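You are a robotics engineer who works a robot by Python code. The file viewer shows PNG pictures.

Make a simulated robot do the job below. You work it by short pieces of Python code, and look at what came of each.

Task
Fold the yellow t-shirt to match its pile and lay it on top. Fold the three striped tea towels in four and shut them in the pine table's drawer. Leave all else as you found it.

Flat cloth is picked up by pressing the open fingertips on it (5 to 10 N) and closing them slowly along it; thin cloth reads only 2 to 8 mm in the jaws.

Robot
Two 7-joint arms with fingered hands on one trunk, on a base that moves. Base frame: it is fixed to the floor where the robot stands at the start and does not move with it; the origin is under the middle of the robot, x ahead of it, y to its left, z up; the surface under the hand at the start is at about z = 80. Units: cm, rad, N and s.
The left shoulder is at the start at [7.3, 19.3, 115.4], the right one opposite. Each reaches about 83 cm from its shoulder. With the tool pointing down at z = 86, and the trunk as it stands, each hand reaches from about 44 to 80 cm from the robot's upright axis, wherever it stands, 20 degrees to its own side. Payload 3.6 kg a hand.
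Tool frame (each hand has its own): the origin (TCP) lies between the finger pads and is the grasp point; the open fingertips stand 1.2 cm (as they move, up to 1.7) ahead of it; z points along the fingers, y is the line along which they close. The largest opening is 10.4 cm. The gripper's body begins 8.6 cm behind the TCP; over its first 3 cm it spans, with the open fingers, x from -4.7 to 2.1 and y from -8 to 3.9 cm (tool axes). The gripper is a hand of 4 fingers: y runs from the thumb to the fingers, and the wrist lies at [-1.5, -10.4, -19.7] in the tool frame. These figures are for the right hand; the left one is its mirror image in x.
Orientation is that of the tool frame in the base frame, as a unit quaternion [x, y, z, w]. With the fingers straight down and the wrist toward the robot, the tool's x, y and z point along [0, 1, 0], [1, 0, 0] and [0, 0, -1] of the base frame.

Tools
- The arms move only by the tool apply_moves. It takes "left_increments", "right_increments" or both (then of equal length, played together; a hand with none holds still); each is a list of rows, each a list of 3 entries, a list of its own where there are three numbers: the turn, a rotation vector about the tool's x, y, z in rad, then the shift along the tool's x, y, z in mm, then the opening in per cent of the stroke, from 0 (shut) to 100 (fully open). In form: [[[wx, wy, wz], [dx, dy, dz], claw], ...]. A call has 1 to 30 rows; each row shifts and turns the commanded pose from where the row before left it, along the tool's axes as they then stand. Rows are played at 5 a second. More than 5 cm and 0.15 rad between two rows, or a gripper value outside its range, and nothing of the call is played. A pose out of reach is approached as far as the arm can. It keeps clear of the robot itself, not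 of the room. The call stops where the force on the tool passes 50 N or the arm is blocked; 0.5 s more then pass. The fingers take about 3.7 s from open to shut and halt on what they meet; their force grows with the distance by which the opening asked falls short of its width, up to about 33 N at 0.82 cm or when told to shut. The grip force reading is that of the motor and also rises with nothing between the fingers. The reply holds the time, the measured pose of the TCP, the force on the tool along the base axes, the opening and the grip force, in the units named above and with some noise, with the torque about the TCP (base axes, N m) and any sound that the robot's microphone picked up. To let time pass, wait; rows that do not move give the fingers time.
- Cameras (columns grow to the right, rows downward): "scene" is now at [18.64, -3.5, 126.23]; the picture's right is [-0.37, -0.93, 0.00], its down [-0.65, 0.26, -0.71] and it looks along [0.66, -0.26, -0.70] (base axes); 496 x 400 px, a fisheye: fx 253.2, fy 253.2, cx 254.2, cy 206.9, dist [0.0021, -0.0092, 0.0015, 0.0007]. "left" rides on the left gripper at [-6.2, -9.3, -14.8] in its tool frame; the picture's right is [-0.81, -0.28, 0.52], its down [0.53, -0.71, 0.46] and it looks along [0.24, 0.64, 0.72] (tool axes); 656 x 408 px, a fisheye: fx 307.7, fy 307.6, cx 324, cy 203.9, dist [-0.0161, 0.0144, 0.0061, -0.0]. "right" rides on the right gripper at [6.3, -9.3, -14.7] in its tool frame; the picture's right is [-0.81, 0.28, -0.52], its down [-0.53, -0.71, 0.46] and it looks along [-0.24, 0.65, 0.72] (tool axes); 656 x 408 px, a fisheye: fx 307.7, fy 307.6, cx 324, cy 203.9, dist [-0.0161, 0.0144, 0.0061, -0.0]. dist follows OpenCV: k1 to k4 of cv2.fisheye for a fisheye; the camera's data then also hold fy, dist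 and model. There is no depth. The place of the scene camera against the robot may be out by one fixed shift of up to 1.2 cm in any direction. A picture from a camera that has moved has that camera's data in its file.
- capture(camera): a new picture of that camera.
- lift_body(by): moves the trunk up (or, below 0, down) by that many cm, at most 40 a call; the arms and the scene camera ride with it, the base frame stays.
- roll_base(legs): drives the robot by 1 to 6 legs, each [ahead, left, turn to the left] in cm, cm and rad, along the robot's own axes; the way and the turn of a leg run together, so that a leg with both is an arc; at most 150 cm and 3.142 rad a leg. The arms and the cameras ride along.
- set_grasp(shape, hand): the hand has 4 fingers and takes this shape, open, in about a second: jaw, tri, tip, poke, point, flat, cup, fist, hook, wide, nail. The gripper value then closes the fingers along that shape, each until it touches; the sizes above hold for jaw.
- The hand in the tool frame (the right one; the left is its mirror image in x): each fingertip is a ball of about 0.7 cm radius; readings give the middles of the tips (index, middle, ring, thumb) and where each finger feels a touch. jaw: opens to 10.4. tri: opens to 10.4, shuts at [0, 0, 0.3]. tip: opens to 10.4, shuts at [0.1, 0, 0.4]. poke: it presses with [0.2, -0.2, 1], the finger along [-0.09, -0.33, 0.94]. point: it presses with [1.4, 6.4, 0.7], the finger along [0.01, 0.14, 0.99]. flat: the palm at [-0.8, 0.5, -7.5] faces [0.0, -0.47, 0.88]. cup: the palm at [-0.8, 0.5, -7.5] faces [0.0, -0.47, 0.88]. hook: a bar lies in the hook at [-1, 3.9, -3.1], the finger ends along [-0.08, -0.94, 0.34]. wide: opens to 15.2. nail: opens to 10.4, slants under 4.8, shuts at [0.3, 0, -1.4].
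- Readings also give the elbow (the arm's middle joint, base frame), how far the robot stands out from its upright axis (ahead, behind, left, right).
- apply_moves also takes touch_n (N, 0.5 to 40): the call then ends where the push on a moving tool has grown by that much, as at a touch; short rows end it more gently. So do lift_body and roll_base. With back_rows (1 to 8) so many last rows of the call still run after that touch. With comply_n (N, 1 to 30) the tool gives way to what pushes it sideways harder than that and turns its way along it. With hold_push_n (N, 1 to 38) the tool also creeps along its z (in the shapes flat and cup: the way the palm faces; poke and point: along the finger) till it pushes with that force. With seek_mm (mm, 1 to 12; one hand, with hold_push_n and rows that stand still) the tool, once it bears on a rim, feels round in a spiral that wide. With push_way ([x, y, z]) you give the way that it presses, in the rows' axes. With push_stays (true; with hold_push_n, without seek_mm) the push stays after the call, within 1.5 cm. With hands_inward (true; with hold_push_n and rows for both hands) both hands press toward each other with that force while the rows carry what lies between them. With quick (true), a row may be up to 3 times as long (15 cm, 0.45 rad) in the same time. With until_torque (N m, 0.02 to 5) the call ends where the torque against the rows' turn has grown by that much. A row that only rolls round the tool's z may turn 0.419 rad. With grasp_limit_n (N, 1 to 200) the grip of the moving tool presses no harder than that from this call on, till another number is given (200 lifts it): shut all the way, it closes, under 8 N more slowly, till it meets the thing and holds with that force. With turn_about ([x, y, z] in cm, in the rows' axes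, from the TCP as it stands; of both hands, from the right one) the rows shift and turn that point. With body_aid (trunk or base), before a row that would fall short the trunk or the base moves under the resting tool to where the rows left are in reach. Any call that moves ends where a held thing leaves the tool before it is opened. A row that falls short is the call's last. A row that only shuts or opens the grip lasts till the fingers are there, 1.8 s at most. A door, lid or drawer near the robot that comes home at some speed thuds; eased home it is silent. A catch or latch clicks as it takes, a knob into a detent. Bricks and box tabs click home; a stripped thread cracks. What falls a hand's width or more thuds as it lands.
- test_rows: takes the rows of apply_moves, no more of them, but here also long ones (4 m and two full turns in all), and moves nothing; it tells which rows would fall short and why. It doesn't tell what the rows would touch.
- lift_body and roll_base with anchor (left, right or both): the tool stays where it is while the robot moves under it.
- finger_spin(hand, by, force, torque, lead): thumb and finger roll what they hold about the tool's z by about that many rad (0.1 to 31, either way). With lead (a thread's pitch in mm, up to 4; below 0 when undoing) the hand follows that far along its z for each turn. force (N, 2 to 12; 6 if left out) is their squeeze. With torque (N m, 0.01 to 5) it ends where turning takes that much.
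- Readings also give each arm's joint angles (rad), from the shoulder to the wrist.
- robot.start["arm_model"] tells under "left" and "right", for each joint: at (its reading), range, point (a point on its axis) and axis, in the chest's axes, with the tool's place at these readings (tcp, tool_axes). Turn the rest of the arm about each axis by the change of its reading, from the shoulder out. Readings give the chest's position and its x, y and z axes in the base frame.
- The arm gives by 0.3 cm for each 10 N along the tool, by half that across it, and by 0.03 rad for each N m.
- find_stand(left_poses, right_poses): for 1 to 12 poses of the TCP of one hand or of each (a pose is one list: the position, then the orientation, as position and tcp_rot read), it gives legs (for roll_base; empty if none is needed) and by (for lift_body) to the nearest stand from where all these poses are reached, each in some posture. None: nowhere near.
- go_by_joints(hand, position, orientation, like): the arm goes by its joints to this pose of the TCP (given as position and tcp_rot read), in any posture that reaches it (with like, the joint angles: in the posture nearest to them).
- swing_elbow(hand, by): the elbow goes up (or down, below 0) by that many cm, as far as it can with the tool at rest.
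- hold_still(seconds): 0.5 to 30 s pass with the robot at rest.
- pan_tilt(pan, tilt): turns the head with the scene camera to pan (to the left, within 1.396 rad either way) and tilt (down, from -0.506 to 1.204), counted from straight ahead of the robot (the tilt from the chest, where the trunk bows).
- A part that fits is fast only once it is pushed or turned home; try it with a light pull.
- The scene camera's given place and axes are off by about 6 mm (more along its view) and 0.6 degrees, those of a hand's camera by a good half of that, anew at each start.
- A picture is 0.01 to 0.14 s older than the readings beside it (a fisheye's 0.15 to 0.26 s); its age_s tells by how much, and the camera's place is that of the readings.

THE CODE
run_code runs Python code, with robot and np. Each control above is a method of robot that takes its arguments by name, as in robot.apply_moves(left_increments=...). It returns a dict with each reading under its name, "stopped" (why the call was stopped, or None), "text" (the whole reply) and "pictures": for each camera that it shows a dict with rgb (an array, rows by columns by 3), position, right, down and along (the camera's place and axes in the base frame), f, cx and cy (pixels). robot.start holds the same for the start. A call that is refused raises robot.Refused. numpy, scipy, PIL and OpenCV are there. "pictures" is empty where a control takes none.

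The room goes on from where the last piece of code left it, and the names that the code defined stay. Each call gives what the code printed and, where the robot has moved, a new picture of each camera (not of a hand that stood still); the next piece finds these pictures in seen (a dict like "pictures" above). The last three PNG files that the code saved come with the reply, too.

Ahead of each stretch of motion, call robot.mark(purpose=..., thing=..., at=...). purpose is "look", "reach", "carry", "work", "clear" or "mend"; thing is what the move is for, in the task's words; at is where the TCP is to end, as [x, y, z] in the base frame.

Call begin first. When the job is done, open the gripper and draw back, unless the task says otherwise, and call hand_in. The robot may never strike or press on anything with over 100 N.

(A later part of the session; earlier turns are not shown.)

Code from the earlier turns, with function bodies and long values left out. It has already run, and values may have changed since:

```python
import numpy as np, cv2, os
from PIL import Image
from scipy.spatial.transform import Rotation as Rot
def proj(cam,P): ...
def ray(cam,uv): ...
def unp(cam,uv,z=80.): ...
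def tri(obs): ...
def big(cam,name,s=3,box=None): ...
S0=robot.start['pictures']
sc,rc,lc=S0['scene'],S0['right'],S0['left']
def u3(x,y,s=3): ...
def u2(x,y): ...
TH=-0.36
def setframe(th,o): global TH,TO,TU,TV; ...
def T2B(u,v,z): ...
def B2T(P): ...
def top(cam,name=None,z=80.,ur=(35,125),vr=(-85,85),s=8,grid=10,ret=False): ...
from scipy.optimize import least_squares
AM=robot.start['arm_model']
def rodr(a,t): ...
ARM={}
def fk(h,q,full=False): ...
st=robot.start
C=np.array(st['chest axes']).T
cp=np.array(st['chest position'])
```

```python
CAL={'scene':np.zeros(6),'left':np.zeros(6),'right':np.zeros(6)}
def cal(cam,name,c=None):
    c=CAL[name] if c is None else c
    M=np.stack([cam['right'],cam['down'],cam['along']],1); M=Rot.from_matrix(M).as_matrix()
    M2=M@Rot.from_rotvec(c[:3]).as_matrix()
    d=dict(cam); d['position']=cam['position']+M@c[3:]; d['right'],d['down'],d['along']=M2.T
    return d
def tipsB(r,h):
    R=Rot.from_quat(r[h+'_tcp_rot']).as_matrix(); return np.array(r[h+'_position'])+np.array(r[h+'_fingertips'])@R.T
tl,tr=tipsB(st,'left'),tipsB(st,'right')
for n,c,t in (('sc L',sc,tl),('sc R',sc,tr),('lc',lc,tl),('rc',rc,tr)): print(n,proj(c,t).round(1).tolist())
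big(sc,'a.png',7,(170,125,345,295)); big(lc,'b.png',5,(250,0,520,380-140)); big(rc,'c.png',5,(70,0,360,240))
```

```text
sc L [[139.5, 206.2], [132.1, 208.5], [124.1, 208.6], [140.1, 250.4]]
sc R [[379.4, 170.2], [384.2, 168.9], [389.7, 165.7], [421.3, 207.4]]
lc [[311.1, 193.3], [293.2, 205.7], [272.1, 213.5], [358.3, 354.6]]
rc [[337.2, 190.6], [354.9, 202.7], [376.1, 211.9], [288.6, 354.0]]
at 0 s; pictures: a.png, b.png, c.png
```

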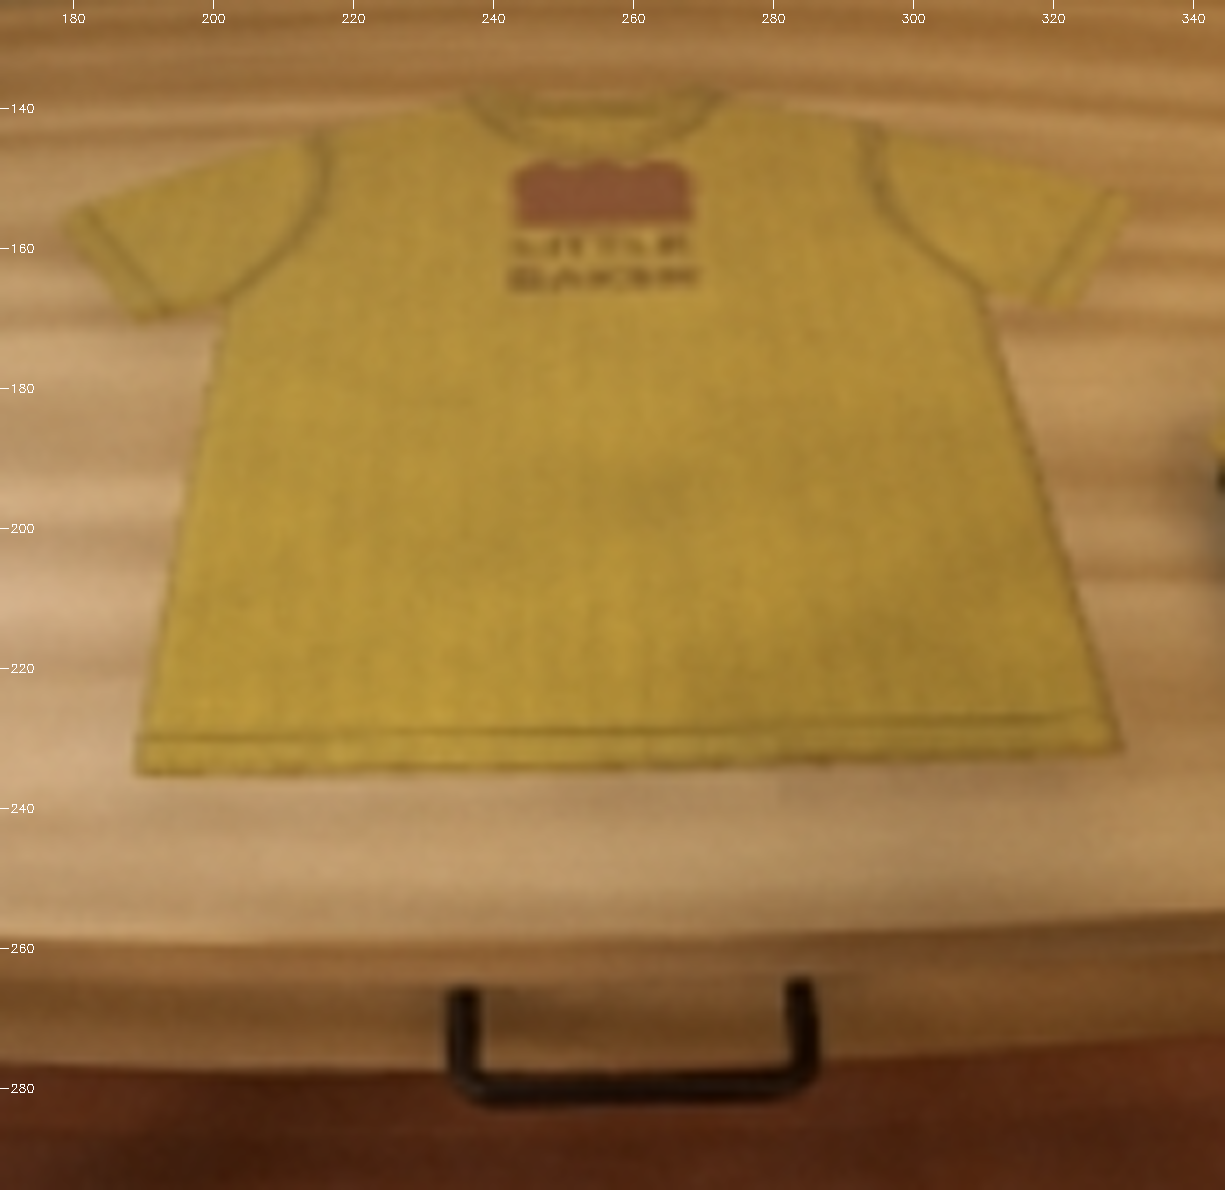

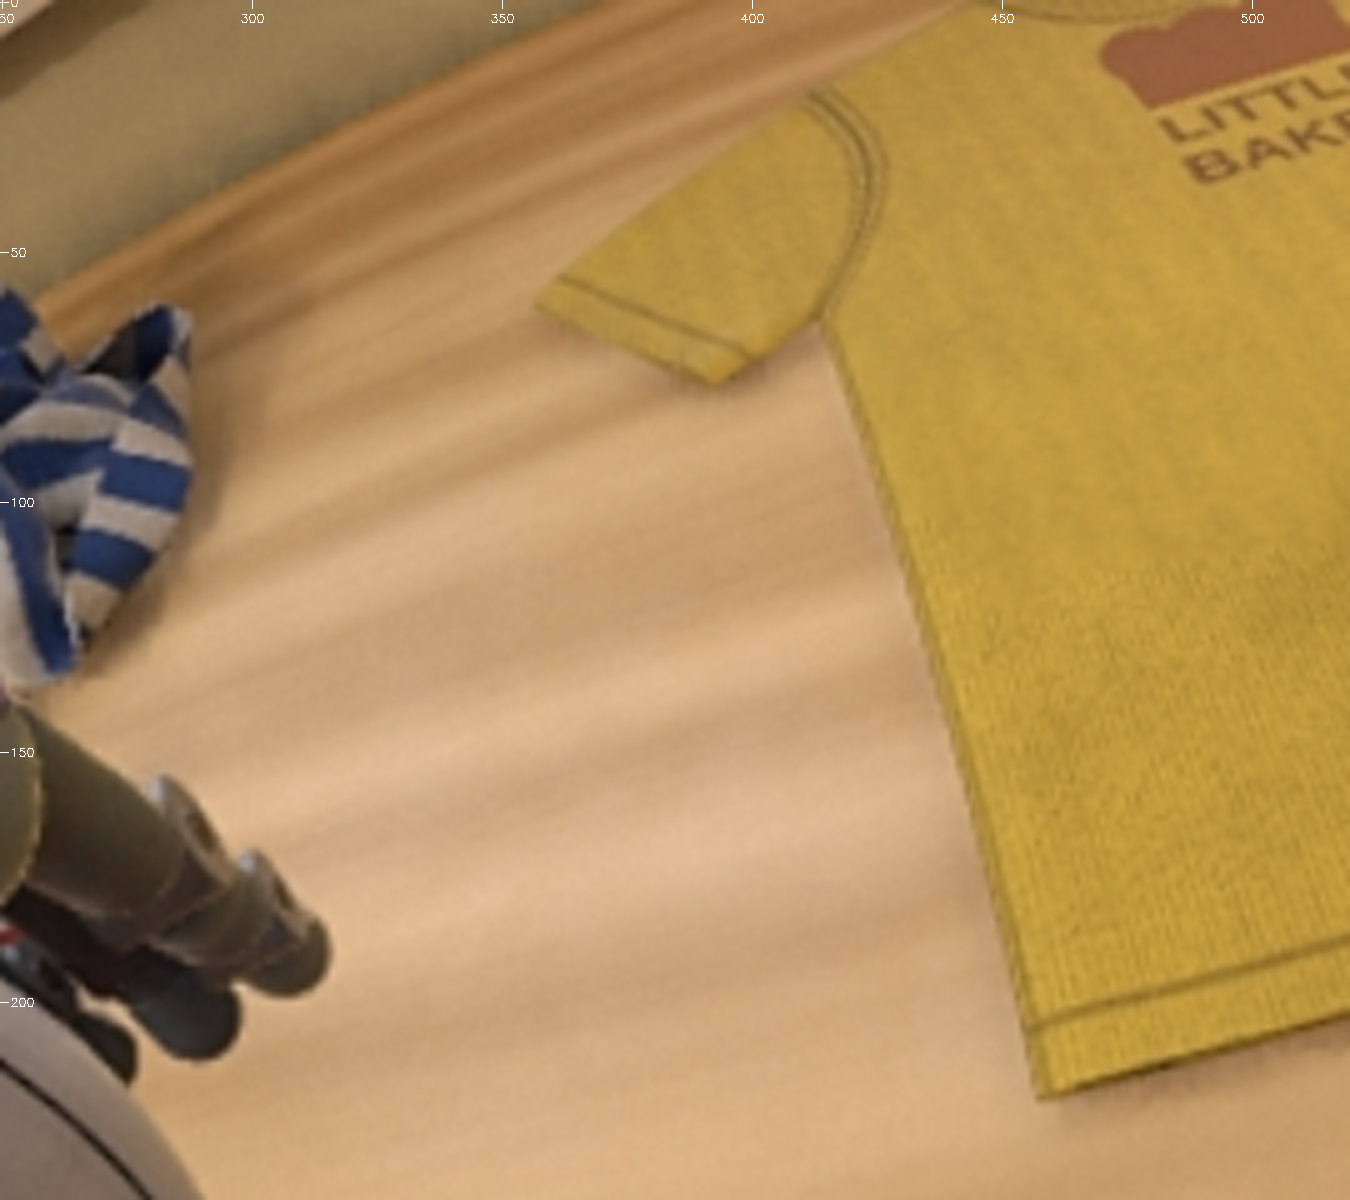

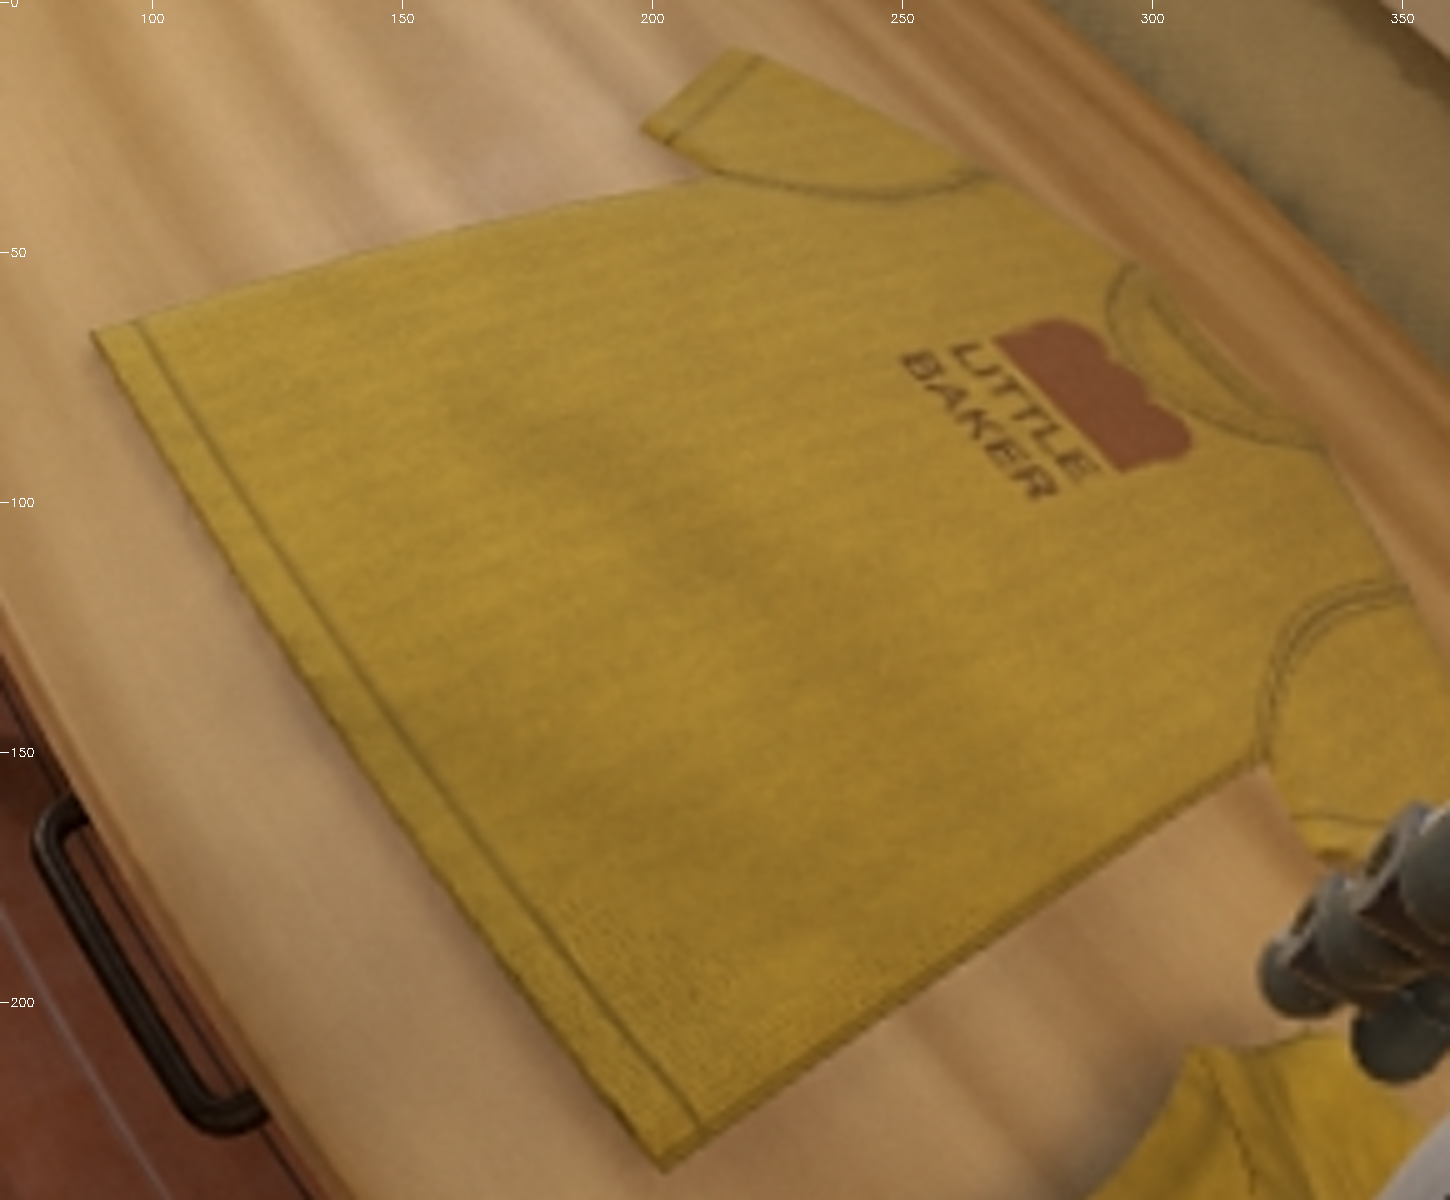

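```python
def Z(x,y,s,x0,y0): return (x0+(x+.5)/s-.5,y0+(y+.5)/s-.5)
a=lambda x,y:Z(x,y,7,170,125); b=lambda x,y:Z(x,y,5,250,0); c=lambda x,y:Z(x,y,5,70,0)
# (name, on_table, [(camname,cam,uv)])
PTS=[('hemL',1,[('scene',sc,a(134,776)),('left',lc,b(1038,1101)),('right',rc,c(89,332))]),
('hemR',1,[('scene',sc,a(1127,752)),('right',rc,c(665,1174))]),
('slLtip',1,[('scene',sc,a(58,219)),('left',lc,b(531,304)),('right',rc,c(733,45))]),
('slLlow',1,[('scene',sc,a(138,325)),('left',lc,b(712,387)),('right',rc,c(640,128))]),
('pitL',1,[('scene',sc,a(224,305)),('left',lc,b(820,321)),('right',rc,c(708,177))]),
('pitR',1,[('scene',sc,a(982,293)),('right',rc,c(1263,768))]),
('prL',1,[('scene',sc,a(515,227)),('left',lc,b(1150,109)),('right',rc,c(993,337))]),
('prR',1,[('scene',sc,a(694,224)),('right',rc,c(1119,474))]),
('shL',1,[('scene',sc,a(316,133)),('left',lc,b(815,91)),('right',rc,c(988,172))]),
('hL',0,[('scene',sc,a(468,1083)),('right',rc,c(48,845)),('left',lc,u2(1133,563))]),
('hR',0,[('scene',sc,a(800,1078)),('right',rc,c(212,1116)),('left',lc,u2(1301,517))]),
('pileC1',0,[('scene',sc,Z(105,543,8,330,120)),('right',rc,Z(468,175,6,230,180))]),
('pileNR',0,[('scene',sc,Z(770,785,8,330,120)),('right',rc,Z(845,1260,6,230,180))]),
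('pileNL',0,[('scene',sc,Z(300,843,8,330,120)),('right',rc,Z(157,668,6,230,180))]),
]
KN=[('scene',sc,tl[0],(136,201),2),('scene',sc,tl[3],(135.7,246),2),('scene',sc,tr[0],(377.5,163.5),2),('scene',sc,tr[3],(421.2,201.5),2),
('left',lc,tl[0],b(288,955),2),('left',lc,tl[1],b(197,1018),2),('right',rc,tr[0],Z(598,95,6,230,180),2),('right',rc,tr[1],Z(712,168,6,230,180),2),
('left',lc,tl[3],u2(708,714),5),('right',rc,tr[3],Z(292,1115,6,230,180),5)]
ZT=[80.0,0.7]
def bundle():
    names=['scene','left','right']
    P0=[tri([(c,u) for n,c,u in o])[0] for _,_,o in PTS]
    x0=np.concatenate([CAL[n] for n in names]+[[ZT[0]]]+P0)
    def f(x):
        cs={n:x[6*i:6*i+6] for i,n in enumerate(names)}; zt=x[18]; P=x[19:].reshape(-1,3); r=[]
        r+=list(cs['scene']/np.array([.01,.01,.01,.9,.9,1.1]))
        for n in names[1:]: r+=list(cs[n]/np.array([.006,.006,.006,.3,.3,.4]))
        r.append((zt-ZT[0])/ZT[1])
        for (nm,on,o),p in zip(PTS,P):
            if on: r.append((p[2]-zt-0.15)/0.05)
            for n,cm,u in o: r+=list((proj(cal(cm,n,cs[n]),p)-np.array(u))/(0.6 if on else 1.2))
        for n,cm,p,u,sg in KN: r+=list((proj(cal(cm,n,cs[n]),p)-np.array(u))/sg)
        return np.array(r)
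    s=least_squares(f,x0,loss='soft_l1')
    for i,n in enumerate(names): CAL[n]=s.x[6*i:6*i+6]; print(n,CAL[n].round(3))
    print('zt',s.x[18],'cost',s.cost,len(s.fun))
    return {nm:p for (nm,_,_),p in zip(PTS,s.x[19:].reshape(-1,3))},s
PP,s_=bundle()
for k,p in PP.items(): print(k,B2T(p).round(1))
print(s_.fun.round(1))
```

```text
scene [-0.011  0.003  0.003  0.351  0.522  0.497]
left [-0.003 -0.001 -0.002  0.285  0.087  0.209]
right [-0.001  0.002  0.002  0.468 -0.381  0.188]
zt 79.92385251736735 cost 9.10814070250117 120
hemL [55.  17.1 80.1]
hemR [ 55.  -16.3  80.1]
slLtip [88.7 26.5 80.1]
slLlow [79.9 21.  80.1]
pitL [81.1 17.2 80.1]
pitR [ 81.  -16.5  80.1]
prL [86.7  4.4 80.1]
prR [86.5 -3.7 80.1]
shL [95.5 14.4 80.1]
hL [48.5  6.1 70.5]
hR [48.2 -5.1 70.9]
pileC1 [ 67.4 -22.2  83.3]
pileNR [ 55.3 -43.9  83.3]
pileNL [ 54.5 -25.3  82.4]
[-1.1  0.3  0.3  0.4  0.6  0.5 -0.6 -0.1 -0.3  1.   0.3  0.5 -0.2  0.3
  0.4  1.6 -1.3  0.5 -0.1 -0.2 -0.2 -0.4  0.2  0.1 -0.1 -0.3  0.  -0.6
 -0.4 -0.   0.4 -0.  -0.5  0.3  0.  -0.4 -0.1  0.3 -0.  -0.4 -0.  -0.
 -0.4 -0.3  0.4 -0.1 -0.1  0.1  0.3  0.2  0.3 -1.  -0.1  1.4  0.2 -0.1
 -0.6  0.1  0.3 -0.4 -0.3  0.  -0.2  0.5  0.  -0.2  0.3  0.2  0.   0.2
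  0.3  0.2 -0.3  0.5  0.4  0.4  0.9  0.2  0.7 -0.7 -0.1  0.5 -0.2 -0.
 -0.6  0.4 -0.1 -0.5 -0.1 -0.1 -0.   0.1 -0.  -0.   0.   0.   0.4  0.4
  0.1 -0.2  0.1  0.2  0.4 -0.2  0.3  0.4 -0.2  0.   0.   0.2  0.2  0.1
  0.4  0.  -0.1 -0.1 -0.1 -0.5  0.2 -0.8]
at 0 s; pictures: none, as the robot has not moved
```

```python
scc,rcc,lcc=cal(sc,'scene'),cal(rc,'right'),cal(lc,'left')
top(scc,'a.png',z=80,ur=(40,120),vr=(-80,80),s=9)
top(scc,'b.png',z=83.2,ur=(48,82),vr=(-52,-16),s=28,grid=2)
top(rcc,'c.png',z=83.2,ur=(48,82),vr=(-52,-16),s=28,grid=2)
def ik(h,p,R,q0,it=60):
    a=ARM[h]; q=np.clip(q0.copy(),a['rng'][:,0]+.03,a['rng'][:,1]-.03)
    for i in range(it):
        pp,RR,pts,axs=fk(h,q,True)
        e=np.concatenate([(p-pp)/30,Rot.from_matrix(R@RR.T).as_rotvec()])
        if np.linalg.norm(e)<1e-3: break
        J=np.concatenate([np.cross(axs,pp-pts).T/30,axs.T])
        W=np.ones(7)
        for _ in range(2):
            dq=W*((J*W).T@np.linalg.solve((J*W)@(J*W).T+1e-3*np.eye(6),e))
            lim=((q+dq<a['rng'][:,0]+.03)&(dq<0))|((q+dq>a['rng'][:,1]-.03)&(dq>0))
            if not lim.any(): break
            W[lim]=0.05
        n=np.abs(dq).max(); dq*=min(1,0.4/max(n,1e-9))
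        q=np.clip(q+dq,a['rng'][:,0]+.03,a['rng'][:,1]-.03)
    return q,np.linalg.norm(e)
R0=np.array([[0,1,0],[1,0,0],[0,0,-1.]]).T
def Rz(t): return rodr(np.array([0,0,1.]),t)
def Rrob(yaw,pitch=0,roll=0):  # pitch>0: fingers tip forward (along tool y)
    return Rz(yaw)@R0@rodr(np.array([1.,0,0]),-pitch)@rodr(np.array([0,1.,0]),roll)
qL=np.array(st['left_joint angles'])
rng=np.random.default_rng(0)
seeds=[qL,np.array(st['right_joint angles'])*np.array([1,1,1,1,1,1,1]),np.array([1.2,1.0,-1.0,1.5,0.3,-1.2,1.2])]
for yaw in (0,-45,-90,45):
    print('left hand yaw',yaw,' cols y=60..-40')
    for x in range(90,19,-10):
        row=''
        for y in range(60,-41,-10):
            p=C.T@(np.array([x,y,81.])-cp); R=C.T@Rrob(np.radians(yaw))
            row+=' #' if any(ik('left',p,R,s0,40)[1]<3e-3 for s0 in seeds) else ' .'
        print(x,row)
```

```text
left hand yaw 0  cols y=60..-40
90  . . . . . . . . . . .
80  . . . . . . . . . . .
70  . . # # # # # . . . .
60  . # # # # # # # . . .
50  # # # # # # # # # . .
40  # # # # # # # # # . .
30  # # # . . . # # # . .
20  # # # . . . . . . . .
left hand yaw -45  cols y=60..-40
90  . . . . . . . . . . .
80  . . . . . . . . . . .
70  . . . . # # # . . . .
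60  . . # # # # # # # . .
50  . # # # # # # # # . .
40  # # # # # # # # # # .
30  # # # # . . . # # # .
20  # # # # . . . # # . .
left hand yaw -90  cols y=60..-40
90  . . . . . . . . . . .
80  . . . . . . . . . . .
70  . . . . . . . . . . .
60  . . . # # # # # . . .
50  . . # # # # # # # . .
40  . # # # # # # # # # .
30  # # # # # # # # # # .
20  # # # # . . . # # # .
left hand yaw 45  cols y=60..-40
90  . . . . . . . . . . .
80  . . . . . . . . . . .
70  . . # # # # . . . . .
60  # # # # # # # # . . .
50  # # # # # # # # . . .
40  # # # # # # # # . . .
30  # # # . . . . # . . .
20  # # . . . . . . . . .
at 0 s; pictures: a.png, b.png, c.png
```

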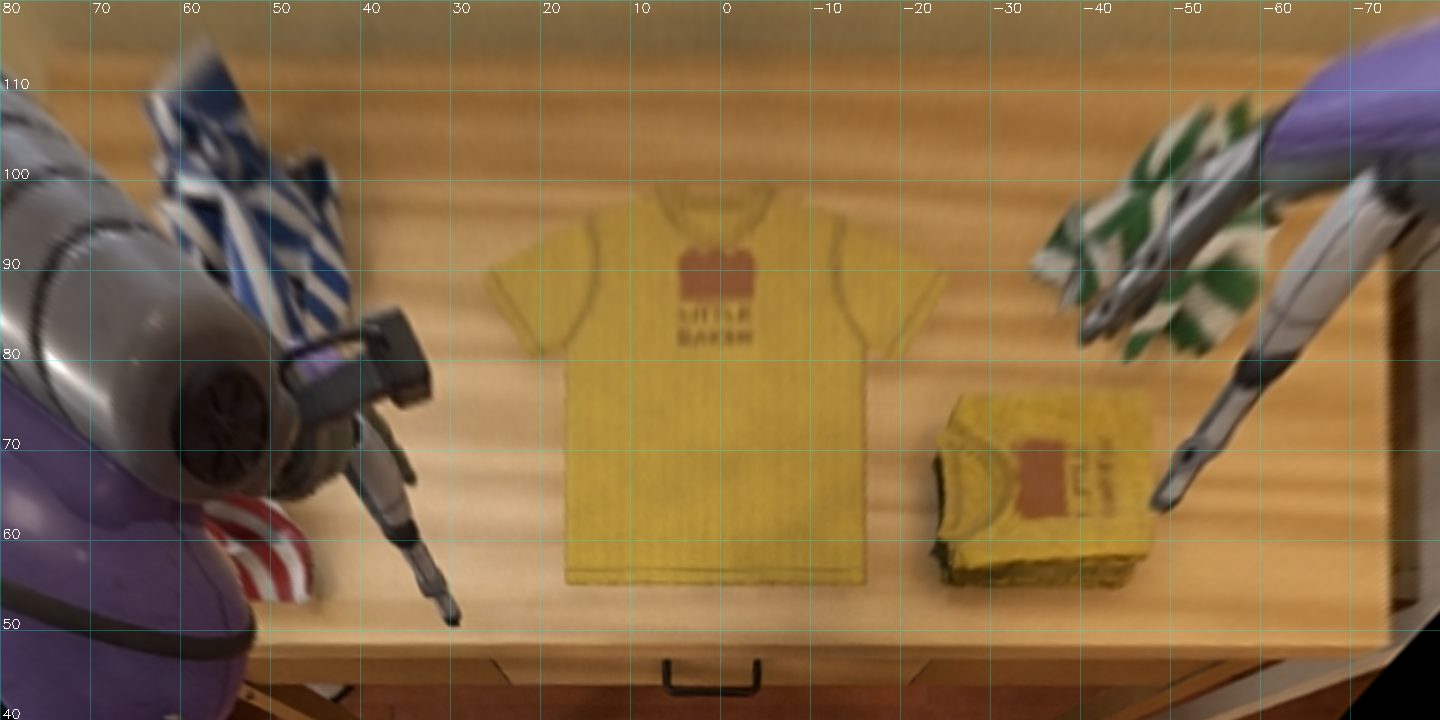

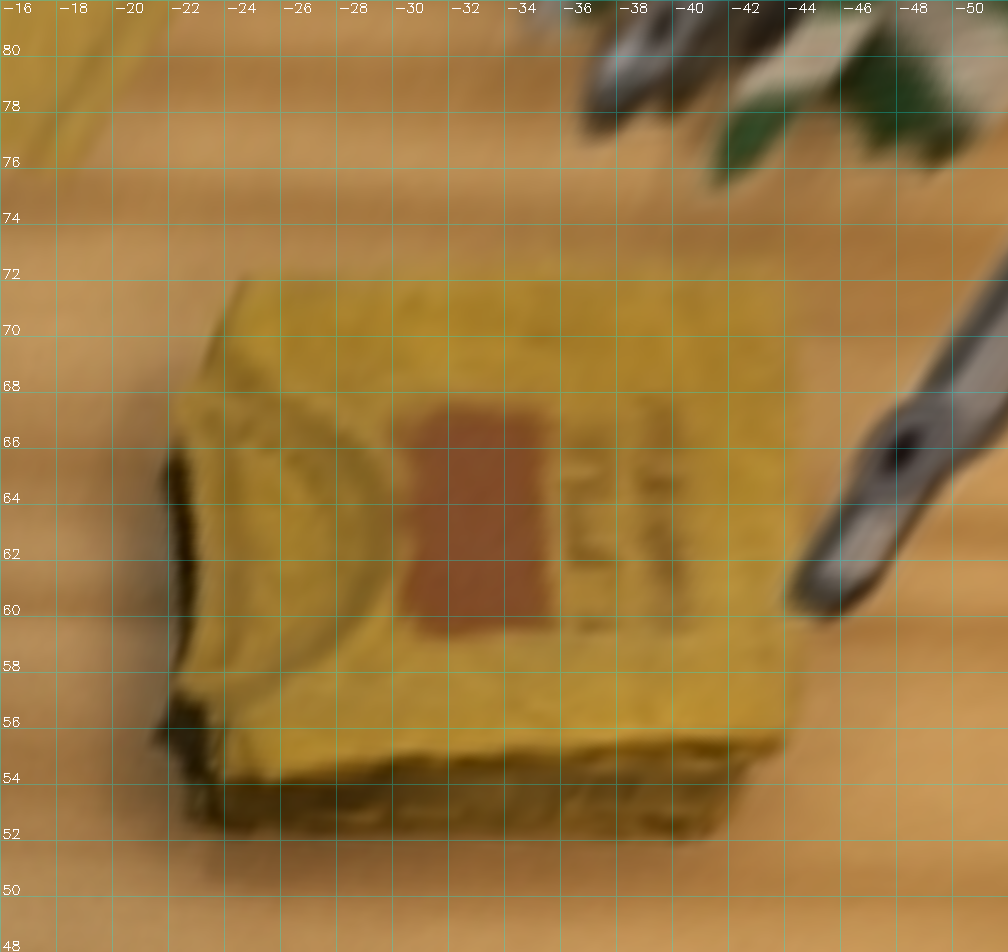

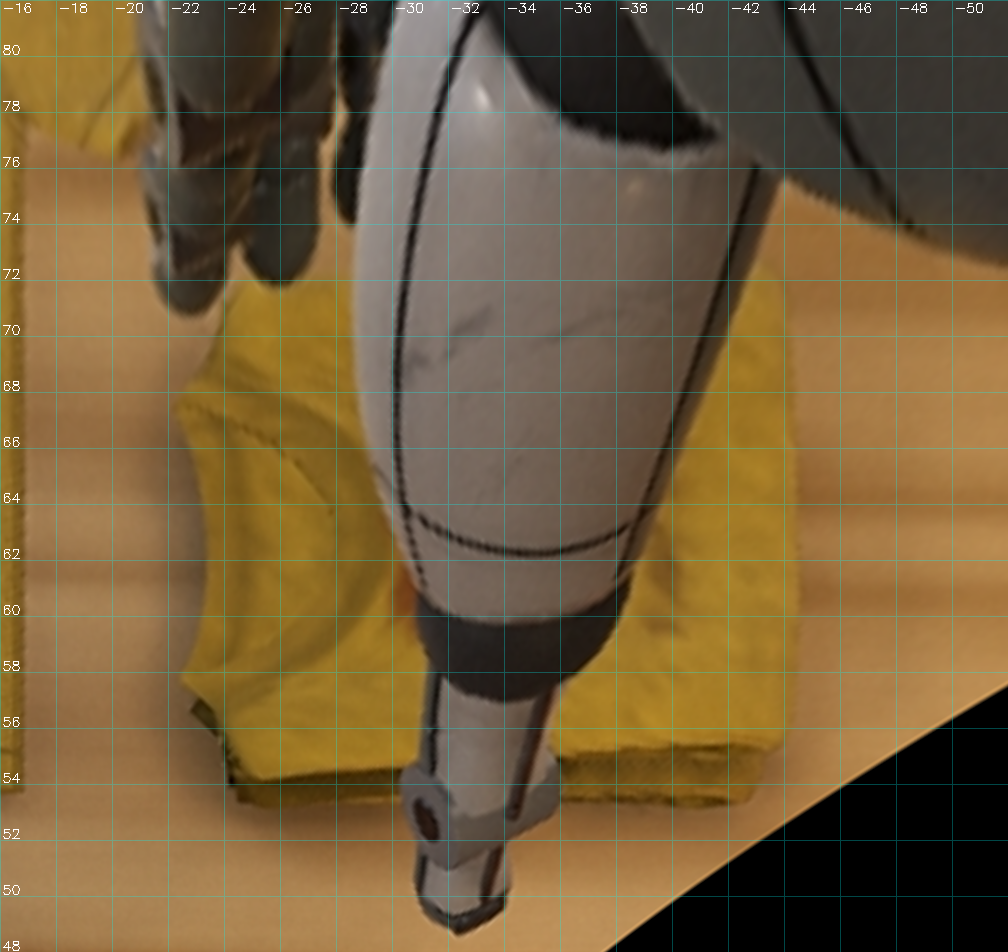

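```python
from scipy.interpolate import PchipInterpolator, CubicSpline
from scipy.spatial.transform import Slerp, RotationSpline
cur=dict(robot.start); PICS={}; HIST=[]
def upd(r,show=True):
    for k,v in r.items():
        if k not in('pictures',): cur[k]=v
    for n,cm in r.get('pictures',{}).items(): PICS[n]=cm
    HIST.append({k:v for k,v in r.items() if k!='pictures'})
    if show: status(r)
    return r
def pose(h): return np.array(cur[h+'_position'],float),Rot.from_quat(cur[h+'_tcp_rot']).as_matrix()
def RT(yaw,pitch=0,roll=0): return Rz(TH)@Rrob(np.radians(yaw),np.radians(pitch),np.radians(roll))
def ypr(R):
    e=Rot.from_matrix(R0.T@Rz(-TH)@R).as_euler('ZXY',degrees=True); return np.array([-e[0],-e[1],e[2]])
def basepose():
    x,y,a=cur['robot x, y, heading']; p=B2T([x,y,0]); return p[0],p[1],a-TH
def status(r=None):
    if r is not None and r.get('stopped'): print('STOPPED:',r['stopped'])
    for h in('left','right'):
        p,R=pose(h); f=np.array(cur[h+'_contact_force']); f=np.array([f@TU,f@TV,f[2]])
        print(' ',h[0].upper(),B2T(p).round(1),'ypr',ypr(R).round(0),'w',cur[h+'_gripper_width'],'gf',cur[h+'_finger_force'],'F',f.round(1),'q',np.round(cur[h+'_joint angles'],2).tolist(),'elb',B2T(cur[h+'_elbow']).round(0))
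    print('  base',np.round(basepose(),3),'t',cur['time_s'],'chest',B2T(cur['chest position']).round(1))
def P3(p): return T2B(p[0],p[1],p[2])
def mark(purpose,thing,at=None):
    robot.mark(purpose=purpose,thing=thing,at=[round(float(x),1) for x in P3(at)])
def leg_to(u,v,ang=0.):
    x,y,a=cur['robot x, y, heading']; d=P3((u,v,0))[:2]-np.array([x,y]); d=Rz(-a)[:2,:2]@d; t=ang+TH-a
    if abs(t)>1e-4: d=np.linalg.solve(np.array([[np.sin(t),-(1-np.cos(t))],[1-np.cos(t),np.sin(t)]])/t,d)
    return [float(d[0]),float(d[1]),float(t)]
def base_to(u,v,ang=0.,**k): return upd(robot.roll_base(legs=[leg_to(u,v,ang)],**k))
def cap(n):
    r=robot.capture(camera=n); upd(r,False); return cal(r['pictures'][n],n)
def cam(n): return cal(PICS[n],n)
GR={'left':100.,'right':100.}
def W(p,ori=None,g=None): return (np.array(p,float),ori,g)
def dense(h,wps,ts,start=None,K=400):
    p0,Rs0=pose(h) if start is None else start
    Ps=[B2T(p0)];Rs=[Rs0];Gs=[GR[h]]
    for p,o,g in wps:
        Ps.append(p); Rs.append(Rs[-1] if o is None else (o if isinstance(o,np.ndarray) and o.shape==(3,3) else RT(*o))); Gs.append(Gs[-1] if g is None else g)
    s=np.linspace(0,ts[-1],K)
    P=PchipInterpolator(ts,np.array(Ps))(s) if len(ts)>2 else np.array([np.interp(s,ts,np.array(Ps)[:,i]) for i in range(3)]).T
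    return T2B(P[:,0],P[:,1],P[:,2]),Slerp(ts,Rot.from_matrix(np.array(Rs)))(s),np.interp(s,ts,Gs)
def plan(L=None,R=None,step=4.0,rstep=0.12,ease=True,minrows=1,gstep=14):
    H={h:w for h,w in(('left',L),('right',R)) if w}
    n=len(next(iter(H.values()))); seg=np.zeros(n)
    for h,w in H.items():
        assert len(w)==n
        p,Rr=pose(h); p=B2T(p)
        for i,(q,o,g) in enumerate(w):
            R2=Rr if o is None else (o if isinstance(o,np.ndarray) and o.shape==(3,3) else RT(*o))
            seg[i]=max(seg[i],np.linalg.norm(q-p)/step,Rot.from_matrix(Rr.T@R2).magnitude()/rstep,0.05); p=q;Rr=R2
    ts=np.concatenate([[0],np.cumsum(seg)])
    D={h:dense(h,w,ts) for h,w in H.items()}
    cst=np.zeros(399)
    for h,(P,Rr,G) in D.items():
        cst=np.maximum(cst,np.maximum(np.linalg.norm(np.diff(P,axis=0),axis=1)/step,(Rr[:-1].inv()*Rr[1:]).magnitude()/rstep)); cst=np.maximum(cst,np.abs(np.diff(G))/gstep)
    S=np.concatenate([[0],np.cumsum(cst+1e-9)]); tot=S[-1]
    N=max(minrows,int(np.ceil(tot+(1.0 if ease and tot>1.5 else 0))))
    w=np.ones(N)
    if ease and N>=3: w[0]=w[-1]=0.5
    idx=np.interp(np.cumsum(w)/w.sum()*tot,S,np.arange(400))
    out={}
    for h,(P,Rr,G) in D.items():
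        Pi=np.array([np.interp(idx,np.arange(400),P[:,i]) for i in range(3)]).T
        Ri=Slerp(np.arange(400),Rr)(np.clip(idx,0,399)).as_matrix(); Gi=np.interp(idx,np.arange(400),G)
        p,Rc=pose(h); rows=[]
        for pi,ri,gi in zip(Pi,Ri,Gi):
            rows.append([Rot.from_matrix(Rc.T@ri).as_rotvec().round(5).tolist(),(Rc.T@(pi-p)*10).round(2).tolist(),float(np.clip(round(gi,1),0,100))]); p,Rc=pi,ri
        out[h+'_increments']=rows
    return out
def test(pl):
    n=len(next(iter(pl.values())))
    if n>30:
        k=int(np.ceil(n/30)); pl2={}
        for key,rows in pl.items():
            rr=[]
            for i in range(0,n,k):
                Rm=np.eye(3);t=np.zeros(3)
                for w_,d_,g_ in rows[i:i+k]: t=t+Rm@np.array(d_); Rm=Rm@Rot.from_rotvec(w_).as_matrix()
                rr.append([Rot.from_matrix(Rm).as_rotvec().tolist(),t.tolist(),g_])
            pl2[key]=rr
        pl=pl2
    r=robot.test_rows(**pl); print('rows',n,'|',r['text'][:700]); return r
def play(pl,show=True,**k):
    n=len(next(iter(pl.values()))); parts=int(np.ceil(n/30)); m=int(np.ceil(n/parts))
    for i in range(0,n,m):
        r=robot.apply_moves(**{key:rows[i:i+m] for key,rows in pl.items()},**k); upd(r,False)
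        for key,rows in pl.items(): GR[key.split('_')[0]]=rows[i:i+m][-1][2]
        if r.get('stopped'): break
    if show: status(r)
    return r
status()
print(leg_to(25,0.4))
mark('reach','yellow t-shirt',(78,6,92.7))
r=upd(robot.pan_tilt(pan=0.,tilt=0.95),False)
r=base_to(25,0.4)
print(r['text'])
```

```text
L [48.3 24.5 92.7] ypr [20. -0.  0.] w 10.37 gf 0.1 F [0. 0. 0.] q [1.55, 0.52, -1.03, 1.98, 0.61, -1.71, 1.09] elb [ 19.  42. 102.]
  R [ 51.  -25.4  99.4] ypr [21. -0. -0.] w 10.37 gf 0.0 F [0. 0. 0.] q [0.57, 2.49, -0.69, 2.22, -0.45, 0.1, 2.68] elb [ 21. -34. 139.]
  base [-0.142 -0.021  0.353] t 0.0 chest [  5.2   1.9 116.4]
[24.954305034257423, -4.021352427776806, -0.353]
  L [79.2  6.5 92.7] ypr [-0. -0.  0.] w 10.37 gf 0.1 F [ 0.1 -0.1 -0.2] q [1.55, 0.52, -1.03, 1.98, 0.61, -1.71, 1.09] elb [ 58.  33. 102.]
  R [ 64.3 -41.2  99.3] ypr [-0. -0. -0.] w 10.37 gf 0.1 F [ 0.2 -0.   0.3] q [0.57, 2.49, -0.69, 2.22, -0.45, 0.1, 2.68] elb [ 33. -39. 139.]
  base [ 2.5758e+01  2.8100e-01 -1.0000e-03] t 3.5 chest [ 31.    0.4 116.4]
time_s: 3.5
left_position: [76.51, -21.41, 92.67]
left_tcp_rot: [0.821, 0.571, 0.0, 0.0]
left_contact_force: [0.1, -0.1, -0.2]
left_ft_torque: [0.0, 0.01, 0.01]
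left_gripper_width: 10.37
left_finger_force: 0.1
left_shape: jaw
left_fingertips: [[-0.58, 5.75, 0.28], [1.14, 5.88, 0.44], [2.79, 6.0, -0.02], [0.0, -5.92, 0.2]]
left_joint angles: [1.552, 0.518, -1.033, 1.976, 0.607, -1.707, 1.094]
left_elbow: [65.7, 10.8, 102.3]
right_position: [46.02, -60.98, 99.33]
right_tcp_rot: [0.821, 0.571, -0.001, 0.0]
right_contact_force: [0.2, -0.1, 0.3]
right_ft_torque: [0.02, 0.04, 0.0]
right_gripper_width: 10.37
right_finger_force: 0.1
right_shape: jaw
right_fingertips: [[0.58, 5.8, 0.28], [-1.07, 5.9, 0.38], [-2.78, 5.98, -0.01], [0.01, -5.9, 0.28]]
right_joint angles: [0.572, 2.494, -0.686, 2.215, -0.45, 0.096, 2.683]
right_elbow: [17.7, -48.3, 139.2]
trunk travel left (down, up): [-38.7, 14.9]
robot x, y, heading: [24.25, -8.69, -0.356]
stands out: [61.0, 26.0, 40.0, 51.0]
chest position: [29.18, -10.38, 116.35]
chest axes: [[0.8178, -0.3039, -0.4887], [0.3484, 0.9374, 0.0001], [0.4581, -0.1703, 0.8724]]
head pan, tilt: [0.0, 0.949]
at 3 s; pictures: scene, right, left
```

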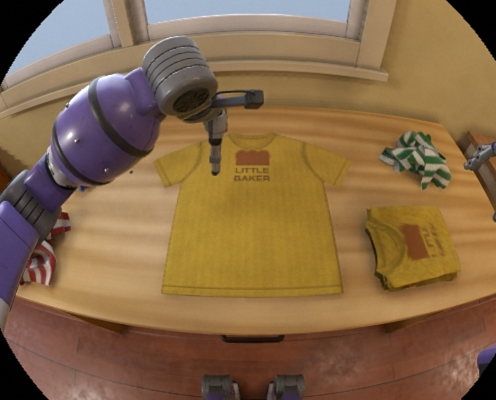

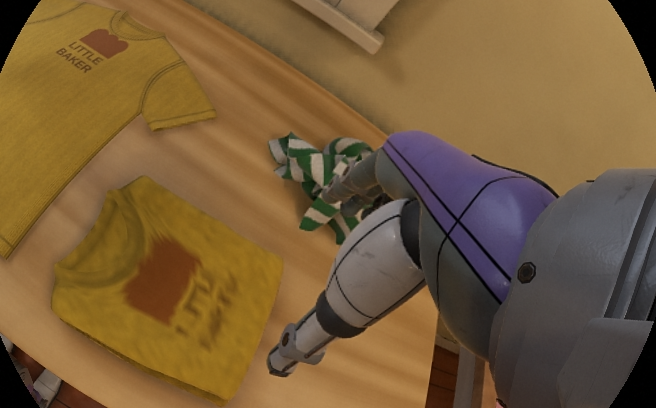

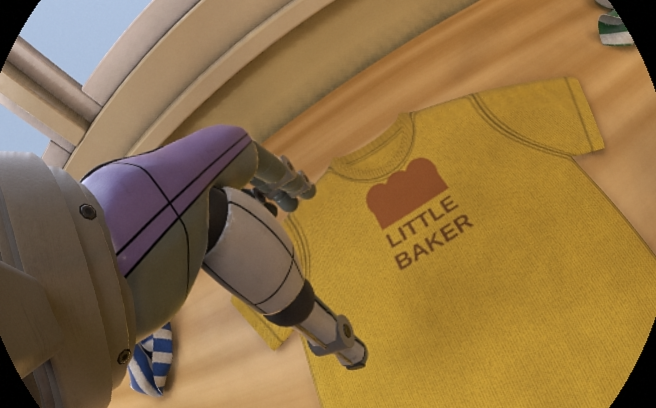

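```python
P1=dict(PICS)
top(cam('scene'),'a.png',ur=(44,116),vr=(-66,66),s=11,grid=5)
top(cam('left'),'b.png',ur=(44,116),vr=(-66,66),s=11,grid=5)
top(cam('right'),'c.png',ur=(44,116),vr=(-66,66),s=11,grid=5)
```

```text
Traceback (most recent call last):
  File "code10", line 3, in <module>
    top(cam('scene'),'a.png',ur=(44,116),vr=(-66,66),s=11,grid=5)
        ~~~^^^^^^^^^
  File "code9", line 34, in cam
    def cam(n): return cal(PICS[n],n)
                           ~~~~^^^
KeyError: 'scene'
at 3 s; pictures: none, as the robot has not moved
```

```python
def grab():
    for n,cm in seen.items(): PICS[n]=cm
grab(); P1=dict(PICS)
top(cam('scene'),'a.png',ur=(44,116),vr=(-66,66),s=11,grid=5)
top(cam('left'),'b.png',ur=(44,116),vr=(-66,66),s=11,grid=5)
top(cam('right'),'c.png',ur=(44,116),vr=(-66,66),s=11,grid=5)
```

```text
at 3 s; pictures: a.png, b.png, c.png
```

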